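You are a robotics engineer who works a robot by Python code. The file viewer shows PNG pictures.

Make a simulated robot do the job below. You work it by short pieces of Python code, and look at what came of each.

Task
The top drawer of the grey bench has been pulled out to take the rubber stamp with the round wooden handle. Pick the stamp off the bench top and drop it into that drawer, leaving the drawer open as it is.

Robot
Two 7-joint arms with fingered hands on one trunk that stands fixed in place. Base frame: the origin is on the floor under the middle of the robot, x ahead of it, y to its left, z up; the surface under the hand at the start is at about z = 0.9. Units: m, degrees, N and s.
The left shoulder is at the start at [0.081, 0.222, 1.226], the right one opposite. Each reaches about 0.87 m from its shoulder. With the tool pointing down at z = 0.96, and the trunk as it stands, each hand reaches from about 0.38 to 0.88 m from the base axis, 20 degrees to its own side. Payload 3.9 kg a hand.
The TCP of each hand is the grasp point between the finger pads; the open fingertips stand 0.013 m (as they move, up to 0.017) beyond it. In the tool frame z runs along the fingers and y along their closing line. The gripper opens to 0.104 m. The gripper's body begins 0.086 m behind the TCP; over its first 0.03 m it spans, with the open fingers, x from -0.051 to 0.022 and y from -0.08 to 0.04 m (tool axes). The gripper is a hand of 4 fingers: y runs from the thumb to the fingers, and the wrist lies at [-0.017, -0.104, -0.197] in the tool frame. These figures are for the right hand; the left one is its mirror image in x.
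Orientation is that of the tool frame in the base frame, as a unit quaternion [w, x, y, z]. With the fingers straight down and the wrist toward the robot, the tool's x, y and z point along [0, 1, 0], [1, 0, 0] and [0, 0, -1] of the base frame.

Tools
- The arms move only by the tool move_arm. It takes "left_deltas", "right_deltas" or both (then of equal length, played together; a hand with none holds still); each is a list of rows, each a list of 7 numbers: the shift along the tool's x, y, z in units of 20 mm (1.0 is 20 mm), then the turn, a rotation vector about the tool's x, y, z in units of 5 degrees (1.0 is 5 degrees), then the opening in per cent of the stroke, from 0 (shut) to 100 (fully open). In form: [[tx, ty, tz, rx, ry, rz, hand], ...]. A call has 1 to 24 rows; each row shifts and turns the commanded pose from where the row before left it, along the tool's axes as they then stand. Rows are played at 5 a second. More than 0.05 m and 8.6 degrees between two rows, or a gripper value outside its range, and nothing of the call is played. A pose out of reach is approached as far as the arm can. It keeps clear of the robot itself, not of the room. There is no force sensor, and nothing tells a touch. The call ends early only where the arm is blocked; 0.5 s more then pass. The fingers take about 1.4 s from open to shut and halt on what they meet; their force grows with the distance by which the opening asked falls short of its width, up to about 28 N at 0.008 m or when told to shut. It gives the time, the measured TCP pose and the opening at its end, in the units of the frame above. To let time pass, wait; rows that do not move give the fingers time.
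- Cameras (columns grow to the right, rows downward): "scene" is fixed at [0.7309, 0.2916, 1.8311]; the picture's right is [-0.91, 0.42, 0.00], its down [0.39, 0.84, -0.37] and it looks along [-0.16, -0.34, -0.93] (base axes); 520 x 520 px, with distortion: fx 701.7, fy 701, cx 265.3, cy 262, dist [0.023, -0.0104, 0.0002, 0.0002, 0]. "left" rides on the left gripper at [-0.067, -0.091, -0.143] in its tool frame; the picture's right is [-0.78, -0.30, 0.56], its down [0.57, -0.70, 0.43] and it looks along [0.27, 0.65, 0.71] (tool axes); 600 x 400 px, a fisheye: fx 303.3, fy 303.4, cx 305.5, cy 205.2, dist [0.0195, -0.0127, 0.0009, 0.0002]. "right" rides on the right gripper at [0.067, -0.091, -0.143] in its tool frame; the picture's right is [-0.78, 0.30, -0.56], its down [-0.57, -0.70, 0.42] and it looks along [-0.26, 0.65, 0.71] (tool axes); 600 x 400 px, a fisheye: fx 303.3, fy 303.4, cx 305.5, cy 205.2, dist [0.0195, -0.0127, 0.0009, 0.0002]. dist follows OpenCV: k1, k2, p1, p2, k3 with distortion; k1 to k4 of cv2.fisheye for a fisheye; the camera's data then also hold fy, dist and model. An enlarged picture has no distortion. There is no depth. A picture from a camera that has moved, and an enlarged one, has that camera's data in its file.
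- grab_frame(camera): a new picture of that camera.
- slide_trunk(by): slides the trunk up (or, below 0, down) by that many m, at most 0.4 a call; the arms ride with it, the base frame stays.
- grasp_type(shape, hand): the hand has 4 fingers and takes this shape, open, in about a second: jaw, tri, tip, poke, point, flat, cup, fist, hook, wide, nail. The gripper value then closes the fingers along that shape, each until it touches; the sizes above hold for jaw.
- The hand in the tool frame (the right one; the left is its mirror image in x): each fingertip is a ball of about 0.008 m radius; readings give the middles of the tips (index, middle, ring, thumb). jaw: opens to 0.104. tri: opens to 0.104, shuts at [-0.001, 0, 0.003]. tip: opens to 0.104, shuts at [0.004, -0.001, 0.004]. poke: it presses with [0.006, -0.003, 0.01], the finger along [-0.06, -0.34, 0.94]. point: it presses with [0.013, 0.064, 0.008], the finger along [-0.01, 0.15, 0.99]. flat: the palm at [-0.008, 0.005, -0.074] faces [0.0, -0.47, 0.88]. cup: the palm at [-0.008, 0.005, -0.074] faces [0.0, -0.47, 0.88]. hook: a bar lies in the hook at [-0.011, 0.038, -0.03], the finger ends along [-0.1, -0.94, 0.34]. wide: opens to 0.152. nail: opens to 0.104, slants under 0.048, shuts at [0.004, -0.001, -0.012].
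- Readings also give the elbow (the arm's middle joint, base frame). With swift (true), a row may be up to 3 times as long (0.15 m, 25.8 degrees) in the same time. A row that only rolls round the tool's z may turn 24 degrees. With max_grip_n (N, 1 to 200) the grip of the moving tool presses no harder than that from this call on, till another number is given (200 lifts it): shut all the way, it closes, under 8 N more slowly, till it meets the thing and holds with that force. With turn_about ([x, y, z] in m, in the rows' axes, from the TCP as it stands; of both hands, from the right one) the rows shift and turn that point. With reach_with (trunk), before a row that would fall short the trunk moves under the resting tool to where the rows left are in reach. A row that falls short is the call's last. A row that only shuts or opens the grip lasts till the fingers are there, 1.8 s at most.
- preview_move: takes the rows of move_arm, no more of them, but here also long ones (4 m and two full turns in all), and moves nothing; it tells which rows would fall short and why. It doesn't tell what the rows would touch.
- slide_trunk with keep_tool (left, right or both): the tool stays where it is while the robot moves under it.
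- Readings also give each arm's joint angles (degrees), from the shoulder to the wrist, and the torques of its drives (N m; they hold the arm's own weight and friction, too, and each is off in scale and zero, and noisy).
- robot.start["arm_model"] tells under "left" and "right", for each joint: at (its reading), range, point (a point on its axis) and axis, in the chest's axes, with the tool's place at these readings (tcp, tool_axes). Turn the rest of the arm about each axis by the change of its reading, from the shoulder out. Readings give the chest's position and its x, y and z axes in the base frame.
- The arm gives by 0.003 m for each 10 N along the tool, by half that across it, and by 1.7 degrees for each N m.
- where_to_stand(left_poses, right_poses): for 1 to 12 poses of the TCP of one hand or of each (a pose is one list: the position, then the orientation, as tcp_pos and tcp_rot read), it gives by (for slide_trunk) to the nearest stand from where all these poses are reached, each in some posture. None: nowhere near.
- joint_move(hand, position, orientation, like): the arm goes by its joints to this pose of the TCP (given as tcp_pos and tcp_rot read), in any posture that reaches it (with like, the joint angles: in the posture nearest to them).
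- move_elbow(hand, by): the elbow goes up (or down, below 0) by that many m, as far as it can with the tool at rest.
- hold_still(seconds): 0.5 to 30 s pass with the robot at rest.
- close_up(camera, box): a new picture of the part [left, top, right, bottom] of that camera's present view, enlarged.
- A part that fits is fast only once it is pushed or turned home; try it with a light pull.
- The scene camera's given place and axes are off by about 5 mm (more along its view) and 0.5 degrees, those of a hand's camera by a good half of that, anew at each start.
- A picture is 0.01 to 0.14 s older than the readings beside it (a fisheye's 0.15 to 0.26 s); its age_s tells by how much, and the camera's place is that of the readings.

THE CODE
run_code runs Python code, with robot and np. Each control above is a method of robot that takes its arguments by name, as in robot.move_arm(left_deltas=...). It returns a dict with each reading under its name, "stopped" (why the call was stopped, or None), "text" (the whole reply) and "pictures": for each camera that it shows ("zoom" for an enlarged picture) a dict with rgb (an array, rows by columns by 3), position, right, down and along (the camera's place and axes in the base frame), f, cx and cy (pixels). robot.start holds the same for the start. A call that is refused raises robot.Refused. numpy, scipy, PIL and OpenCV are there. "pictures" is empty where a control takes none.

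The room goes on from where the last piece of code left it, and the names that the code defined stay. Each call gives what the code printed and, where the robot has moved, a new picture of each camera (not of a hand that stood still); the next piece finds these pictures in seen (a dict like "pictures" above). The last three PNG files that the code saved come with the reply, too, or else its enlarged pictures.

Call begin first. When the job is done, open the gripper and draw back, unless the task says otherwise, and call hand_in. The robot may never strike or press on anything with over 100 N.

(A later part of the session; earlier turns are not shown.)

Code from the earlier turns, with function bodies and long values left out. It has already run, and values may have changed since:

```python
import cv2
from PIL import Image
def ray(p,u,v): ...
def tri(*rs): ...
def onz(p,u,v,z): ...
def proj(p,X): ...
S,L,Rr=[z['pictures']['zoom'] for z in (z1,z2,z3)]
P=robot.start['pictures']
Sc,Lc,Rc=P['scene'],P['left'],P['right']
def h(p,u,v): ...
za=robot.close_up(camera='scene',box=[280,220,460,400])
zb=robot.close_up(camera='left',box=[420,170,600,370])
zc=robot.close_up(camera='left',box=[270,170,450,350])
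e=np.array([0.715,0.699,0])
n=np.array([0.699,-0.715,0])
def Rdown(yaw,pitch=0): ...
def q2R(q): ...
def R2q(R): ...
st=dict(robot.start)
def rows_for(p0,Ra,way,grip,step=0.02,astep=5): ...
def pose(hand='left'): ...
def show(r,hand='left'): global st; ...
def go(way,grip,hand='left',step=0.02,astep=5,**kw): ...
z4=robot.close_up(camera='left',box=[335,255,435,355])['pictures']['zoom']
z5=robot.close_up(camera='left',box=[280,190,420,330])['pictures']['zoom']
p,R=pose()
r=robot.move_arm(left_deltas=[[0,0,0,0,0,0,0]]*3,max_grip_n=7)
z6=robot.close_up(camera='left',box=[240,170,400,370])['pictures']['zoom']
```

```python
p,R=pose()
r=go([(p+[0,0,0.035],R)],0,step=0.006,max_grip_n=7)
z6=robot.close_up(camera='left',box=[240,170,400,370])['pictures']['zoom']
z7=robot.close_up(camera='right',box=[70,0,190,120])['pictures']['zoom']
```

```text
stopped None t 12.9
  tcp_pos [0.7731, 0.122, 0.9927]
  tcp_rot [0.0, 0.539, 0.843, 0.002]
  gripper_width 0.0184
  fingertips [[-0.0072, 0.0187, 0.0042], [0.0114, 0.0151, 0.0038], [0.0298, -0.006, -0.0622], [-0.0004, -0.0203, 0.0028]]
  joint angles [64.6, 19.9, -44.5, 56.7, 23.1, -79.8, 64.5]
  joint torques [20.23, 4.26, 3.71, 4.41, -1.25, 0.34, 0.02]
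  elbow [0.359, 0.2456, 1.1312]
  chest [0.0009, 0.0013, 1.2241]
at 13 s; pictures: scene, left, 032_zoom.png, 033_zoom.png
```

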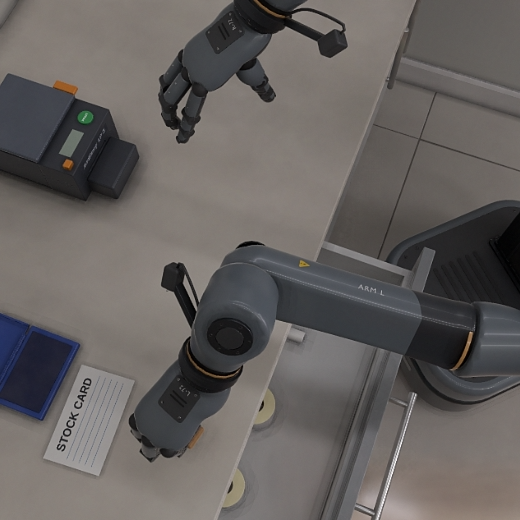

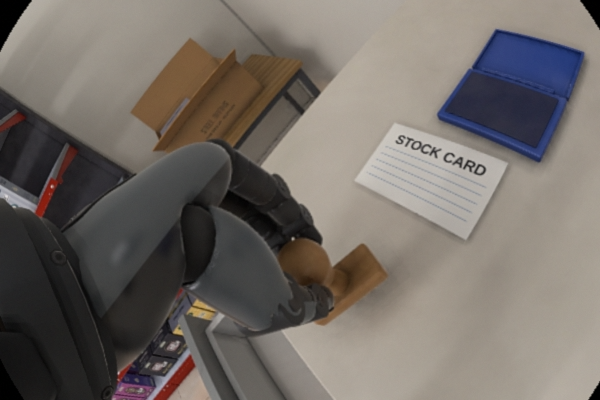

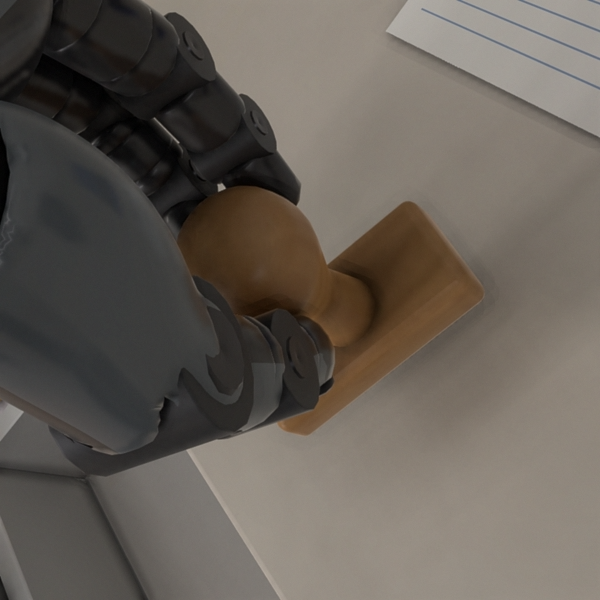

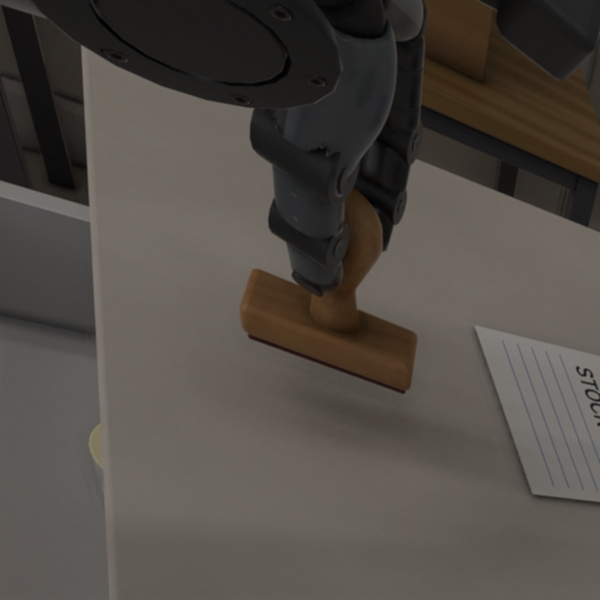

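```python
T=e*0.49+n*0.31
print(T)
r=go([([0.76,0.122,1.005],Rdown(26)),(T+[0,0,1.005],Rdown(44))],0,step=0.014,astep=3,max_grip_n=7)
z9=robot.close_up(camera='left',box=[200,130,480,400])['pictures']['zoom']
```

```text
[0.56704 0.12086 0.     ]
stopped None t 16.6
  tcp_pos [0.5658, 0.1206, 1.0044]
  tcp_rot [0.0, 0.389, 0.921, 0.001]
  gripper_width 0.0186
  fingertips [[-0.0072, 0.0187, 0.0042], [0.0107, 0.0137, 0.0044], [0.0304, -0.0051, -0.0639], [-0.0004, -0.0196, 0.0031]]
  joint angles [52.9, 41.3, -55.0, 113.8, 32.5, -115.6, 107.0]
  joint torques [14.06, 3.01, 6.38, 2.71, -1.23, -0.08, 0.04]
  elbow [0.3131, 0.3585, 1.1155]
  chest [0.0002, -0.0008, 1.2213]
at 17 s; pictures: scene, left, 036_zoom.png
```

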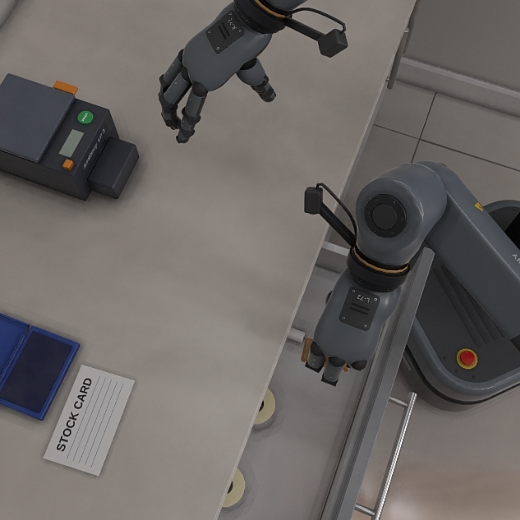

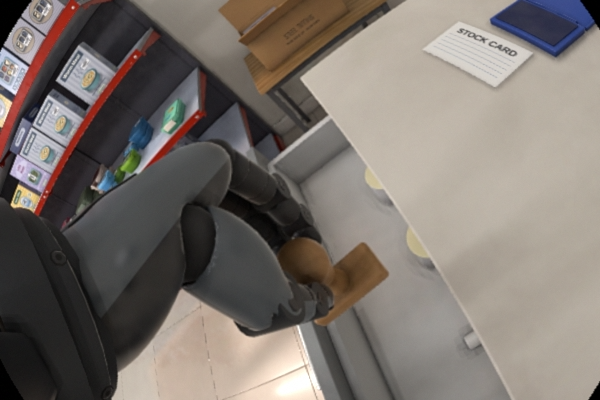

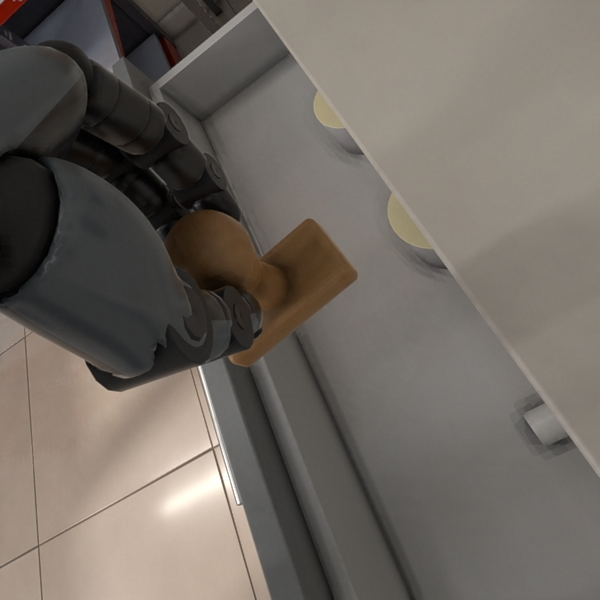

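```python
ZA,ZB,ZC=[z['pictures']['zoom'] for z in (za,zb,zc)]
def en(X): X=np.array(X); return np.round([X@e,X@n,X[2]],4)
for z in (0.75,0.76,0.77,0.78):
    print(z)
    print('  right floor line',en(onz(ZA,110,133,z)),en(onz(ZA,333,210,z)),'|',en(onz(ZB,490,160,z)),en(onz(ZB,504,385,z)))
    print('  front floor line',en(onz(ZA,333,210,z)),en(onz(ZA,232,519,z)),'|',en(onz(z9,203,120,z)),en(onz(z9,300,337,z)),en(onz(z9,415,598,z)))
    print('  left floor line',en(onz(z9,203,120,z)),en(onz(z9,290,55,z)),'|',en(onz(ZC,255,82,z)),en(onz(ZC,186,288,z)))
print('pen',tri(ray(z9,536,428),ray(ZA,66,339),ray(ZB,250,199)))
for z in (0.83,0.84,0.85,0.86):
    print(z,'panel inner top',en(onz(z9,335,598,z)),en(onz(z9,255,372,z)),'|',en(onz(ZA,416,79,z)),en(onz(ZA,275,519,z)), 'outer',en(onz(z9,253,598,z)),en(onz(ZA,449,88,z)))
    print(z,'inner wall top',en(onz(ZA,360,161,z)),en(onz(z9,160,91,z)),en(onz(ZC,123,274,z)))
print('bench edge',en(onz(z9,256,0,0.9)),en(onz(z9,599,470,0.9)))
p,R=pose()
print(robot.preview_move(left_deltas=rows_for(p,R,[(T+[0,0,0.825],Rdown(44))],0))['text'])
```

```text
0.75
  right floor line [0.2987 0.3728 0.75  ] [0.2978 0.2398 0.75  ] | [0.2981 0.4202 0.75  ] [0.2969 0.2593 0.75  ]
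  front floor line [0.2978 0.2398 0.75  ] [0.484 0.239 0.75 ] | [0.819  0.2333 0.75  ] [0.5435 0.2357 0.75  ] [0.3742 0.2362 0.75  ]
  left floor line [0.819  0.2333 0.75  ] [0.8166 0.358  0.75  ] | [0.8191 0.418  0.75  ] [0.8181 0.2511 0.75  ]
0.76
  right floor line [0.3026 0.3722 0.76  ] [0.3017 0.2404 0.76  ] | [0.3011 0.4158 0.76  ] [0.3    0.2578 0.76  ]
  front floor line [0.3017 0.2404 0.76  ] [0.4862 0.2396 0.76  ] | [0.8085 0.2369 0.76  ] [0.54   0.2393 0.76  ] [0.3749 0.2398 0.76  ]
  left floor line [0.8085 0.2369 0.76  ] [0.8062 0.3584 0.76  ] | [0.8125 0.4136 0.76  ] [0.8115 0.2498 0.76  ]
0.77
  right floor line [0.3066 0.3716 0.77  ] [0.3057 0.241  0.77  ] | [0.3042 0.4113 0.77  ] [0.3031 0.2564 0.77  ]
  front floor line [0.3057 0.241  0.77  ] [0.4884 0.2402 0.77  ] | [0.798  0.2405 0.77  ] [0.5364 0.2428 0.77  ] [0.3755 0.2432 0.77  ]
  left floor line [0.798  0.2405 0.77  ] [0.7957 0.359  0.77  ] | [0.8058 0.4091 0.77  ] [0.8049 0.2485 0.77  ]
0.78
  right floor line [0.3106 0.3709 0.78  ] [0.3097 0.2415 0.78  ] | [0.3073 0.4068 0.78  ] [0.3062 0.2549 0.78  ]
  front floor line [0.3097 0.2415 0.78  ] [0.4907 0.2407 0.78  ] | [0.7876 0.244  0.78  ] [0.5327 0.2463 0.78  ] [0.3761 0.2468 0.78  ]
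  left floor line [0.7876 0.244  0.78  ] [0.7853 0.3594 0.78  ] | [0.7992 0.4047 0.78  ] [0.7983 0.2472 0.78  ]
pen (array([0.552 , 0.0445, 0.7648]), [0.0024, 0.0008, 0.0016])
0.83 panel inner top [0.3901 0.2239 0.83  ] [0.5097 0.2243 0.83  ] | [0.2422 0.2247 0.83  ] [0.4943 0.2239 0.83  ] outer [0.403  0.1761 0.83  ] [0.2411 0.2067 0.83  ]
0.83 inner wall top [0.2981 0.2392 0.83  ] [0.8103 0.2305 0.83  ] [0.8147 0.2381 0.83  ]
0.84 panel inner top [0.3904 0.2286 0.84  ] [0.5063 0.2291 0.84  ] | [0.2471 0.2254 0.84  ] [0.4967 0.2246 0.84  ] outer [0.4028 0.1823 0.84  ] [0.2459 0.2076 0.84  ]
0.84 inner wall top [0.3024 0.2397 0.84  ] [0.7974 0.2351 0.84  ] [0.807  0.2369 0.84  ]
0.85 panel inner top [0.3907 0.2334 0.85  ] [0.5028 0.2338 0.85  ] | [0.252  0.2262 0.85  ] [0.4989 0.2254 0.85  ] outer [0.4027 0.1885 0.85  ] [0.2507 0.2086 0.85  ]
0.85 inner wall top [0.3067 0.2404 0.85  ] [0.7846 0.2396 0.85  ] [0.7993 0.2356 0.85  ]
0.86 panel inner top [0.391  0.2381 0.86  ] [0.4994 0.2386 0.86  ] | [0.2568 0.227  0.86  ] [0.5013 0.2262 0.86  ] outer [0.4026 0.1948 0.86  ] [0.2556 0.2096 0.86  ]
0.86 inner wall top [0.3109 0.2411 0.86  ] [0.7717 0.2441 0.86  ] [0.7916 0.2344 0.86  ]
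bench edge [0.7331 0.3672 0.9   ] [0.3972 0.3705 0.9   ]
every row is in reach
left fingertips at the last pose, as now bent (base frame): [[0.586, 0.127, 0.822], [0.57, 0.138, 0.822], [0.543, 0.138, 0.89], [0.553, 0.106, 0.823]]
at 17 s; pictures: scene
```

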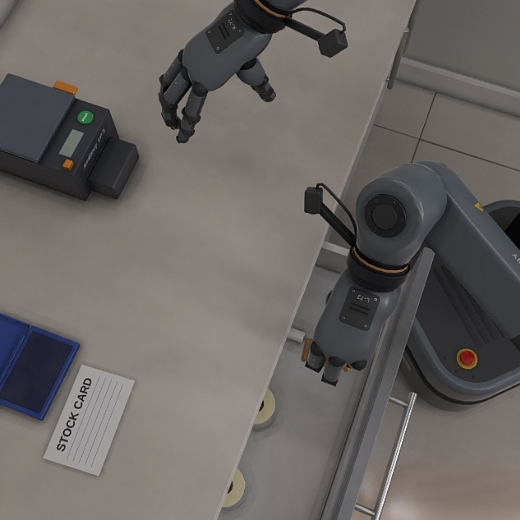

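```python
r=go([(T+[0,0,0.86],Rdown(44))],0,step=0.012,max_grip_n=7)
print(en(st['left_tcp_pos']))
z10=robot.close_up(camera='left',box=[200,100,500,400])['pictures']['zoom']
z11=robot.close_up(camera='scene',box=[250,240,430,420])['pictures']['zoom']
z12=robot.close_up(camera='right',box=[0,40,180,220])['pictures']['zoom']
```

```text
stopped None t 19.7
  tcp_pos [0.5676, 0.1198, 0.8606]
  tcp_rot [0.0, 0.392, 0.92, -0.002]
  gripper_width 0.0189
  fingertips [[-0.0072, 0.0187, 0.0042], [0.0107, 0.0137, 0.0044], [0.0303, -0.005, -0.0626], [-0.0004, -0.0196, 0.0031]]
  joint angles [47.0, 39.7, -69.2, 103.5, 24.1, -98.5, 113.9]
  joint torques [13.71, 3.19, 6.11, 3.9, -1.41, -0.26, 0.08]
  elbow [0.2953, 0.3547, 1.0805]
  chest [0.0011, 0.0, 1.2227]
[0.4896 0.3111 0.8606]
at 20 s; pictures: scene, left, 041_zoom.png, 042_zoom.png, 043_zoom.png
```

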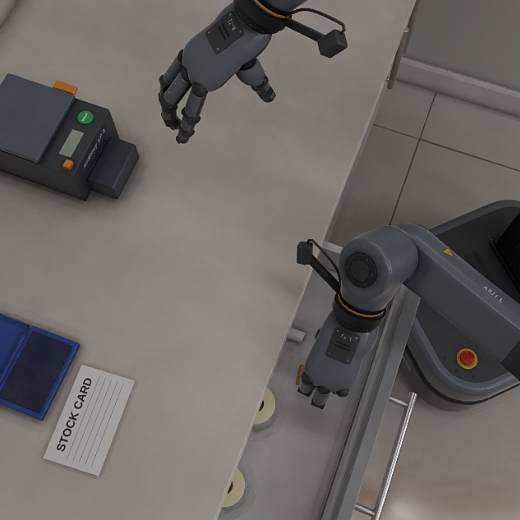

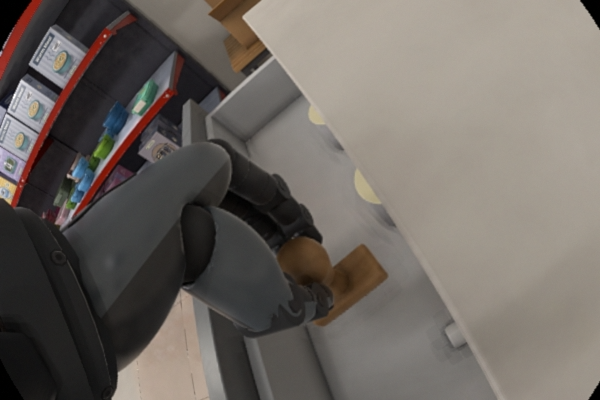

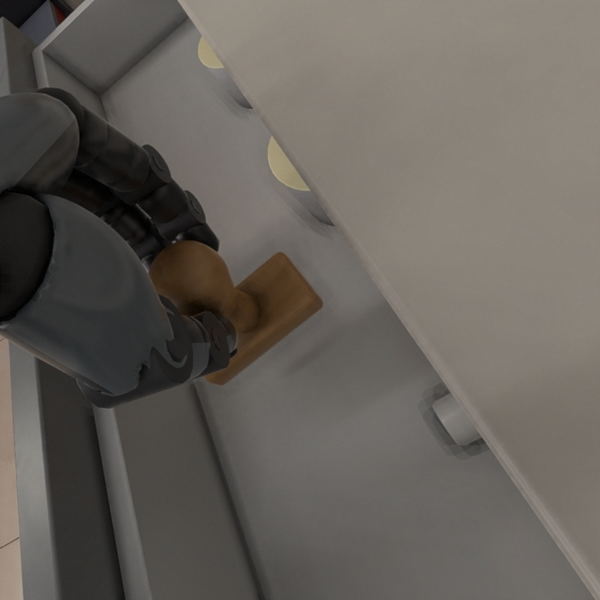

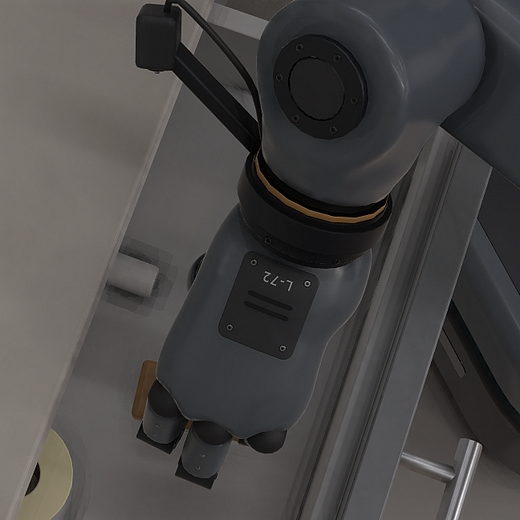

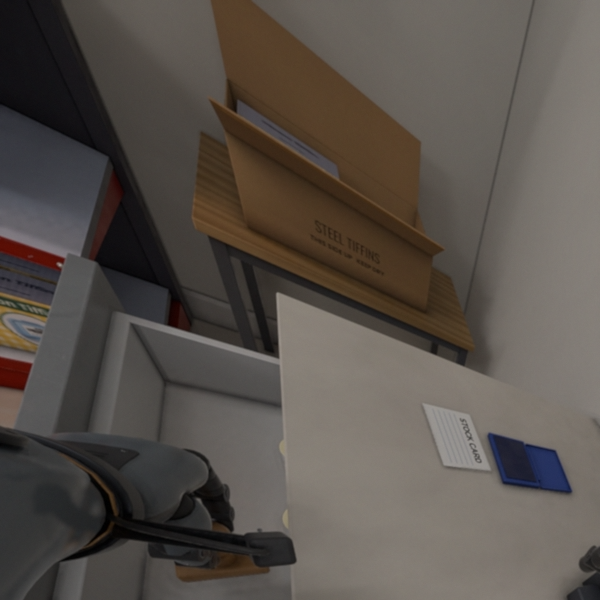

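```python
print('corner',tri(ray(z10,102,95),ray(z9,203,120),ray(z12,165,381)))
print('pen',tri(ray(z10,449,421),ray(z9,536,428),ray(ZB,250,199),ray(ZA,66,339)))
for z in (0.75,0.755,0.76,0.765):
    print(z,en(onz(z10,102,95,z)),en(onz(z9,203,120,z)),en(onz(z10,200,24,z)),en(onz(ZC,255,82,z)),en(onz(z10,264,599,z)),en(onz(z9,415,598,z)))
r=go([(T+[0,0,0.826],Rdown(44))],0,step=0.006,max_grip_n=7)
z13=robot.close_up(camera='left',box=[260,200,460,400])['pictures']['zoom']
```

```text
corner (array([0.7474, 0.3951, 0.7586]), [0.0026, 0.0035, 0.006])
pen (array([0.5519, 0.0443, 0.7642]), [0.0006, 0.0022, 0.0019, 0.0008])
0.75 [0.8233 0.2329 0.75  ] [0.819  0.2333 0.75  ] [0.803  0.3609 0.75  ] [0.8191 0.418  0.75  ] [0.3956 0.235  0.75  ] [0.3742 0.2362 0.75  ]
0.755 [0.815  0.2357 0.755 ] [0.8138 0.2351 0.755 ] [0.7951 0.3612 0.755 ] [0.8158 0.4158 0.755 ] [0.3957 0.2378 0.755 ] [0.3746 0.2381 0.755 ]
0.76 [0.8067 0.2386 0.76  ] [0.8085 0.2369 0.76  ] [0.7872 0.3614 0.76  ] [0.8125 0.4136 0.76  ] [0.3958 0.2405 0.76  ] [0.3749 0.2398 0.76  ]
0.765 [0.7984 0.2413 0.765 ] [0.8033 0.2387 0.765 ] [0.7793 0.3617 0.765 ] [0.8092 0.4114 0.765 ] [0.3959 0.2433 0.765 ] [0.3752 0.2415 0.765 ]
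stopped None t 21.3
  tcp_pos [0.5682, 0.1204, 0.8242]
  tcp_rot [0.0, 0.392, 0.92, -0.002]
  gripper_width 0.0189
  fingertips [[-0.0072, 0.0187, 0.0042], [0.0107, 0.0137, 0.0044], [0.0303, -0.005, -0.0626], [-0.0004, -0.0196, 0.0031]]
  joint angles [45.6, 38.3, -72.0, 99.4, 22.0, -94.5, 115.3]
  joint torques [13.7, 3.0, 5.75, 4.04, -1.42, -0.18, 0.09]
  elbow [0.2918, 0.3502, 1.0729]
  chest [0.0011, -0.0001, 1.2228]
at 21 s; pictures: scene, left, 046_zoom.png
```

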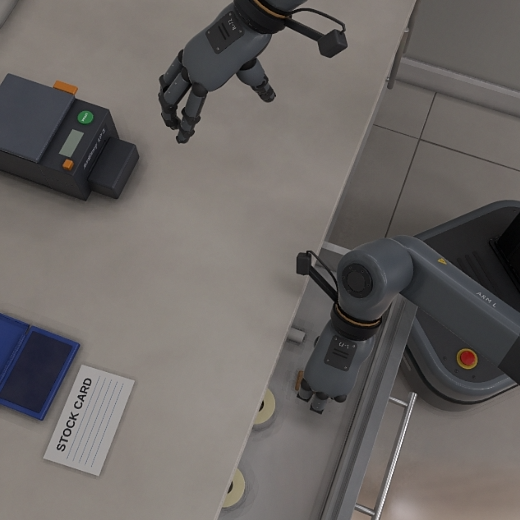

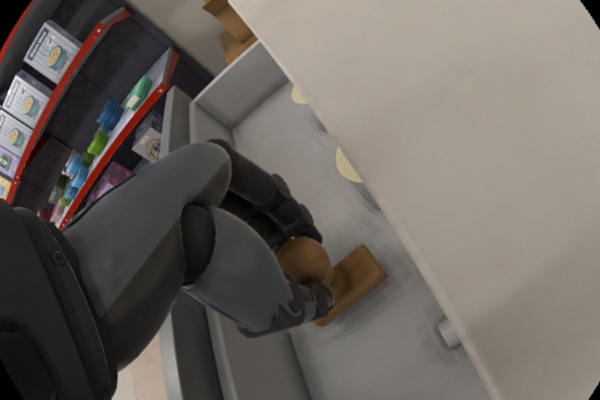

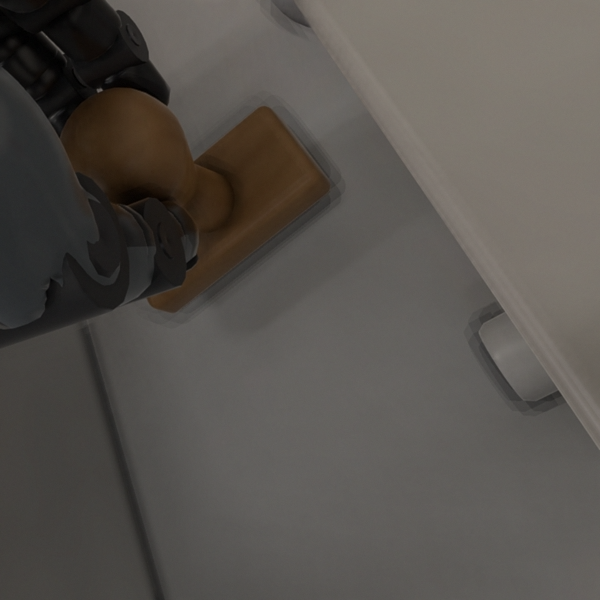

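```python
r=robot.move_arm(left_deltas=[[0,0,0.15,0,0,0,0]]*3,max_grip_n=7); show(r)
z14=robot.close_up(camera='left',box=[260,200,460,400])['pictures']['zoom']
```

```text
stopped None t 22.4
  tcp_pos [0.5686, 0.1204, 0.8163]
  tcp_rot [0.001, 0.388, 0.922, -0.001]
  gripper_width 0.0189
  fingertips [[-0.0072, 0.0187, 0.0042], [0.0107, 0.0137, 0.0044], [0.0303, -0.005, -0.0626], [-0.0004, -0.0196, 0.0031]]
  joint angles [45.3, 37.5, -72.4, 98.0, 21.5, -93.9, 115.8]
  joint torques [13.64, 2.39, 5.55, 3.49, -1.43, -0.18, 0.07]
  elbow [0.2908, 0.3475, 1.0703]
  chest [0.0011, -0.0001, 1.2228]
at 22 s; pictures: scene, left, 049_zoom.png
```

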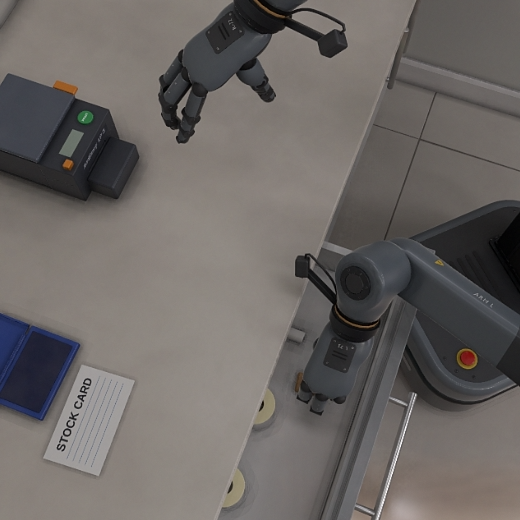

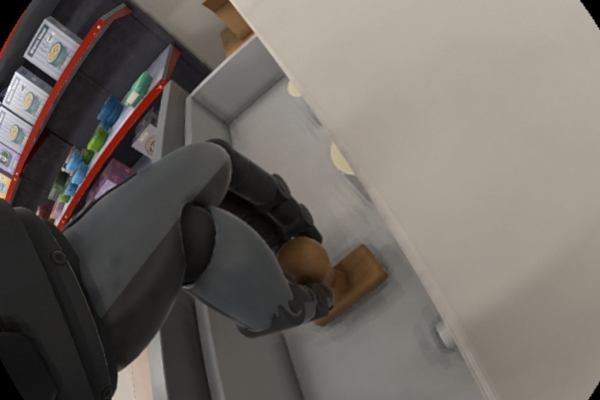

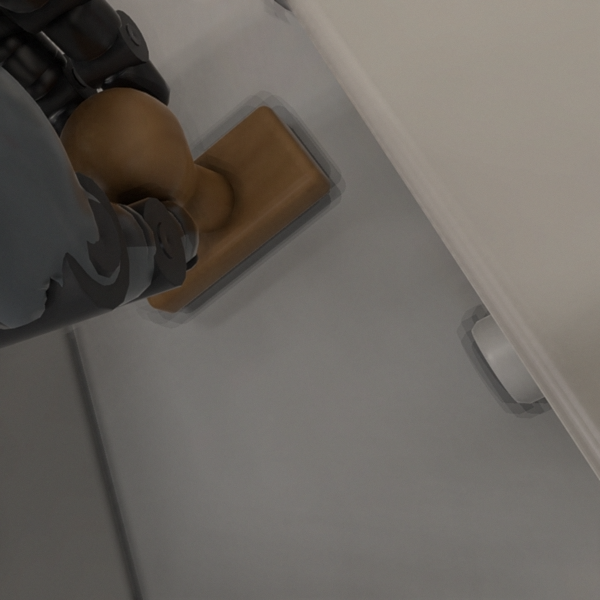

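```python
r=robot.move_arm(left_deltas=[[0,0,0.075,0,0,0,0]]*2,max_grip_n=7); show(r)
r=robot.move_arm(left_deltas=[[0,0,0,0,0,0,g] for g in (20,26,32,38,46,54,62,62)]); show(r)
z15=robot.close_up(camera='left',box=[240,170,440,370])['pictures']['zoom']
```

```text
stopped None t 23.0
  tcp_pos [0.568, 0.1211, 0.8153]
  tcp_rot [0.001, 0.388, 0.922, -0.001]
  gripper_width 0.019
  fingertips [[-0.0072, 0.0187, 0.0042], [0.0107, 0.0137, 0.0044], [0.0303, -0.005, -0.0626], [-0.0004, -0.0196, 0.0031]]
  joint angles [45.1, 37.4, -72.5, 97.7, 21.3, -93.6, 115.9]
  joint torques [13.52, 2.35, 4.92, 3.22, -1.04, -0.16, 0.0]
  elbow [0.2897, 0.3505, 1.0668]
  chest [0.0, -0.0004, 1.222]
stopped None t 26.6
  tcp_pos [0.568, 0.1211, 0.8149]
  tcp_rot [0.001, 0.388, 0.922, -0.001]
  gripper_width 0.0636
  fingertips [[-0.0106, 0.0387, 0.0036], [0.0118, 0.0407, 0.0035], [0.0302, -0.0071, -0.054], [-0.0001, -0.0413, 0.0033]]
  joint angles [45.1, 37.3, -72.6, 97.6, 21.2, -93.6, 116.0]
  joint torques [13.74, 2.42, 5.5, 3.74, -1.31, -0.25, 0.06]
  elbow [0.2895, 0.3477, 1.066]
  chest [0.0005, -0.0003, 1.222]
at 27 s; pictures: scene, left, 053_zoom.png
```

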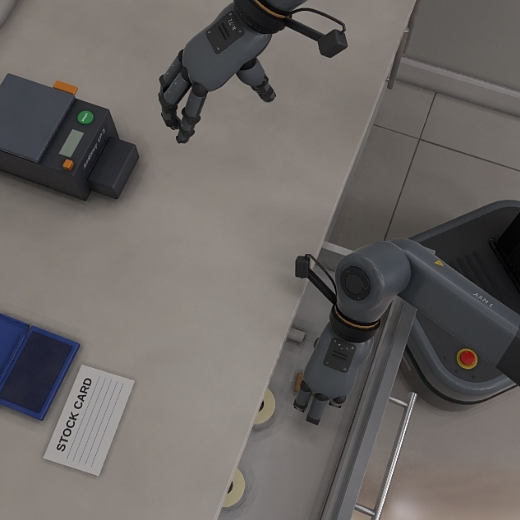

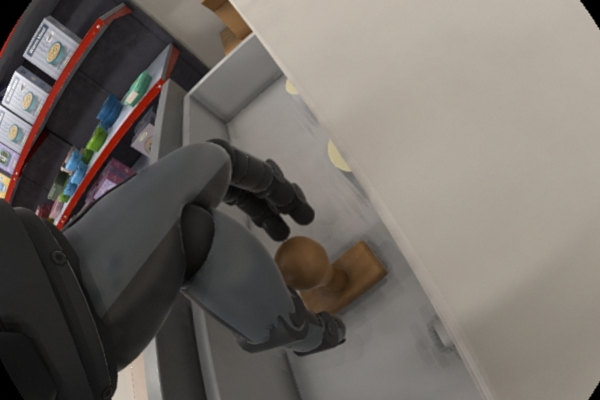

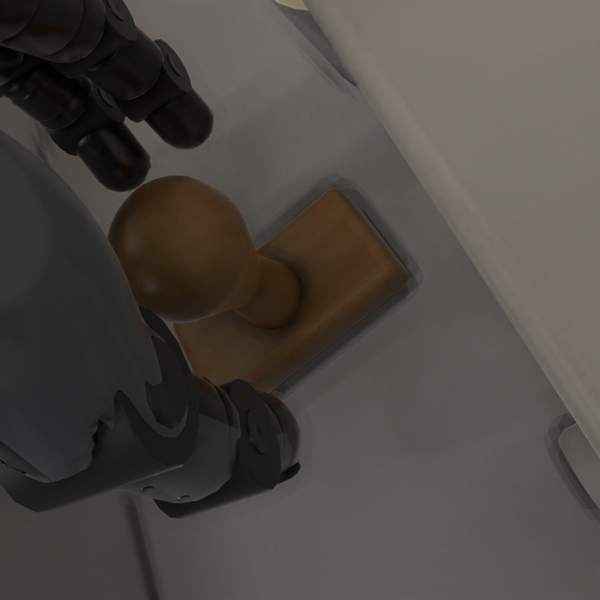

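```python
p,R=pose()
r=go([(np.array([p[0],p[1],0.87]),R)],62,step=0.01)
r=go([(np.array([p[0],p[1],0.99]),R)],62,step=0.02)
r=go([([0.56,0.17,1.05],Rdown(25)),([0.547,0.259,1.14],Rdown(0))],100,step=0.02,astep=4)
robot.hold_still(seconds=1.0)
fs=robot.grab_frame(camera='scene')['pictures']['scene']
z16=robot.close_up(camera='scene',box=[230,240,440,450])
z17=robot.close_up(camera='left',box=[400,170,600,370])
a=cv2.addWeighted(P['scene']['rgb'],0.5,fs['rgb'],0.5,0)
Image.fromarray(np.hstack([P['scene']['rgb'],fs['rgb'],a])).save('cmp.png')
Image.fromarray(z16['pictures']['zoom']['rgb']).save('f1.png');Image.fromarray(z17['pictures']['zoom']['rgb']).save('f2.png')
```

```text
stopped None t 28.2
  tcp_pos [0.569, 0.1215, 0.8698]
  tcp_rot [0.002, 0.388, 0.922, -0.002]
  gripper_width 0.0636
  fingertips [[-0.0106, 0.0387, 0.0036], [0.0118, 0.0407, 0.0035], [0.0302, -0.0071, -0.054], [-0.0001, -0.0413, 0.0033]]
  joint angles [47.4, 40.1, -68.5, 104.4, 24.8, -99.6, 113.9]
  joint torques [14.28, 3.17, 6.02, 3.73, -1.25, -0.3, 0.01]
  elbow [0.2966, 0.3554, 1.0836]
  chest [0.0004, -0.0003, 1.222]
stopped None t 29.9
  tcp_pos [0.5665, 0.1204, 0.99]
  tcp_rot [0.001, 0.388, 0.922, -0.001]
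  gripper_width 0.0636
  fingertips [[-0.0106, 0.0387, 0.0036], [0.0118, 0.0407, 0.0035], [0.0302, -0.0071, -0.054], [-0.0001, -0.0413, 0.0033]]
  joint angles [55.6, 44.2, -60.4, 113.8, 36.0, -111.5, 111.3]
  joint torques [14.99, 2.92, 6.65, 2.41, -1.21, -0.29, 0.01]
  elbow [0.3171, 0.3671, 1.1297]
  chest [0.0005, -0.0, 1.224]
stopped None t 32.9
  tcp_pos [0.5472, 0.257, 1.1403]
  tcp_rot [0.0, 0.708, 0.706, 0.001]
  gripper_width 0.1015
  fingertips [[-0.0121, 0.0598, 0.0032], [0.0107, 0.0601, 0.0039], [0.0302, -0.0071, -0.054], [-0.0008, -0.0608, 0.0012]]
  joint angles [47.6, 88.8, -31.5, 129.1, 71.9, -75.7, 55.5]
  joint torques [11.15, 6.52, 6.48, -1.71, -1.28, 0.4, 0.09]
  elbow [0.1812, 0.4954, 1.2544]
  chest [0.0007, -0.0007, 1.2194]
at 34 s; pictures: scene, left, cmp.png, f1.png, f2.png
```

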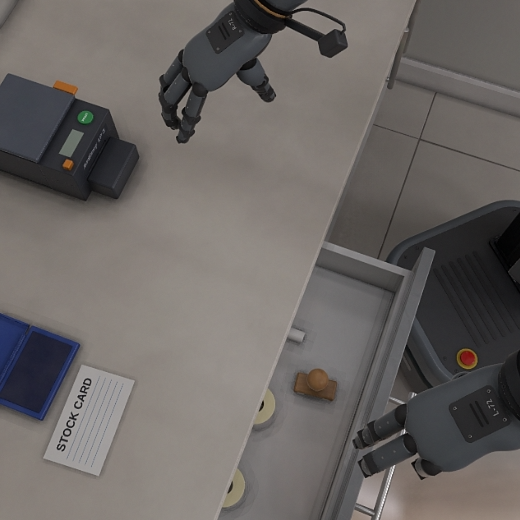

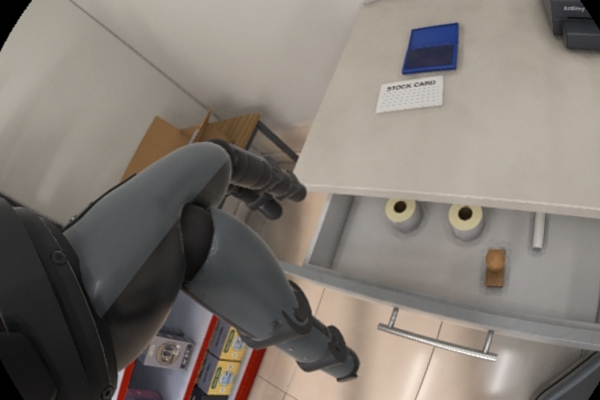

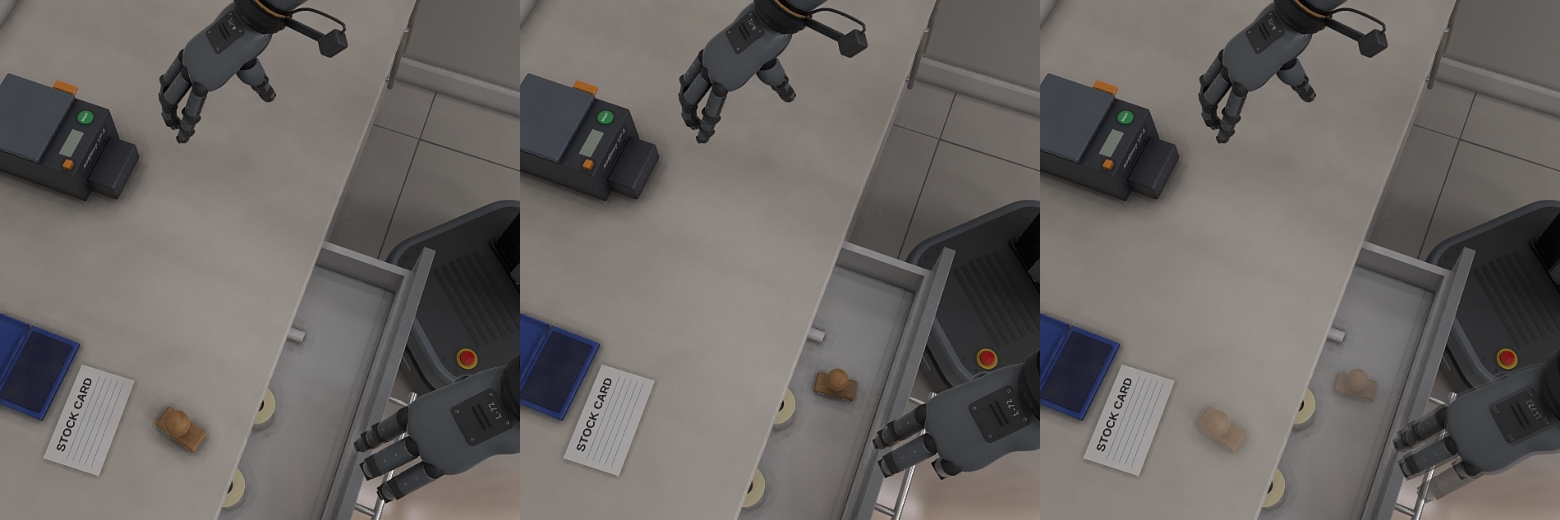

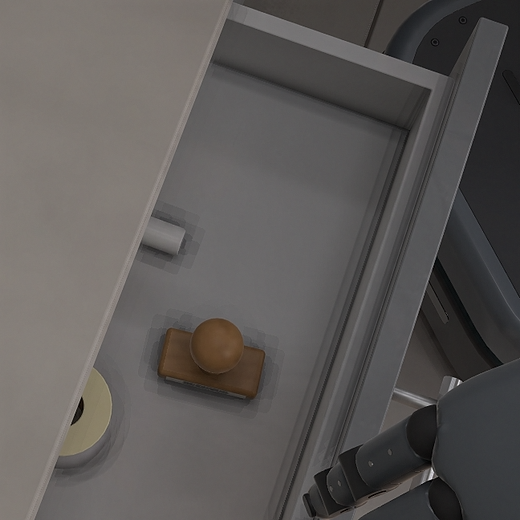

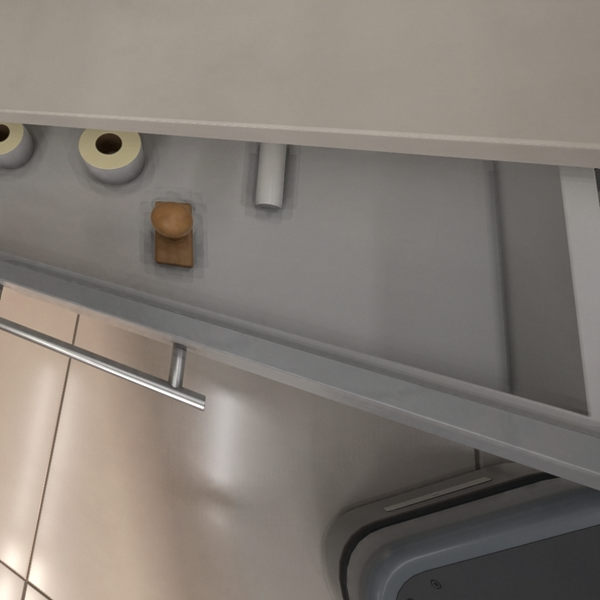

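Request:
hand_in()

```text
Handed in.
```

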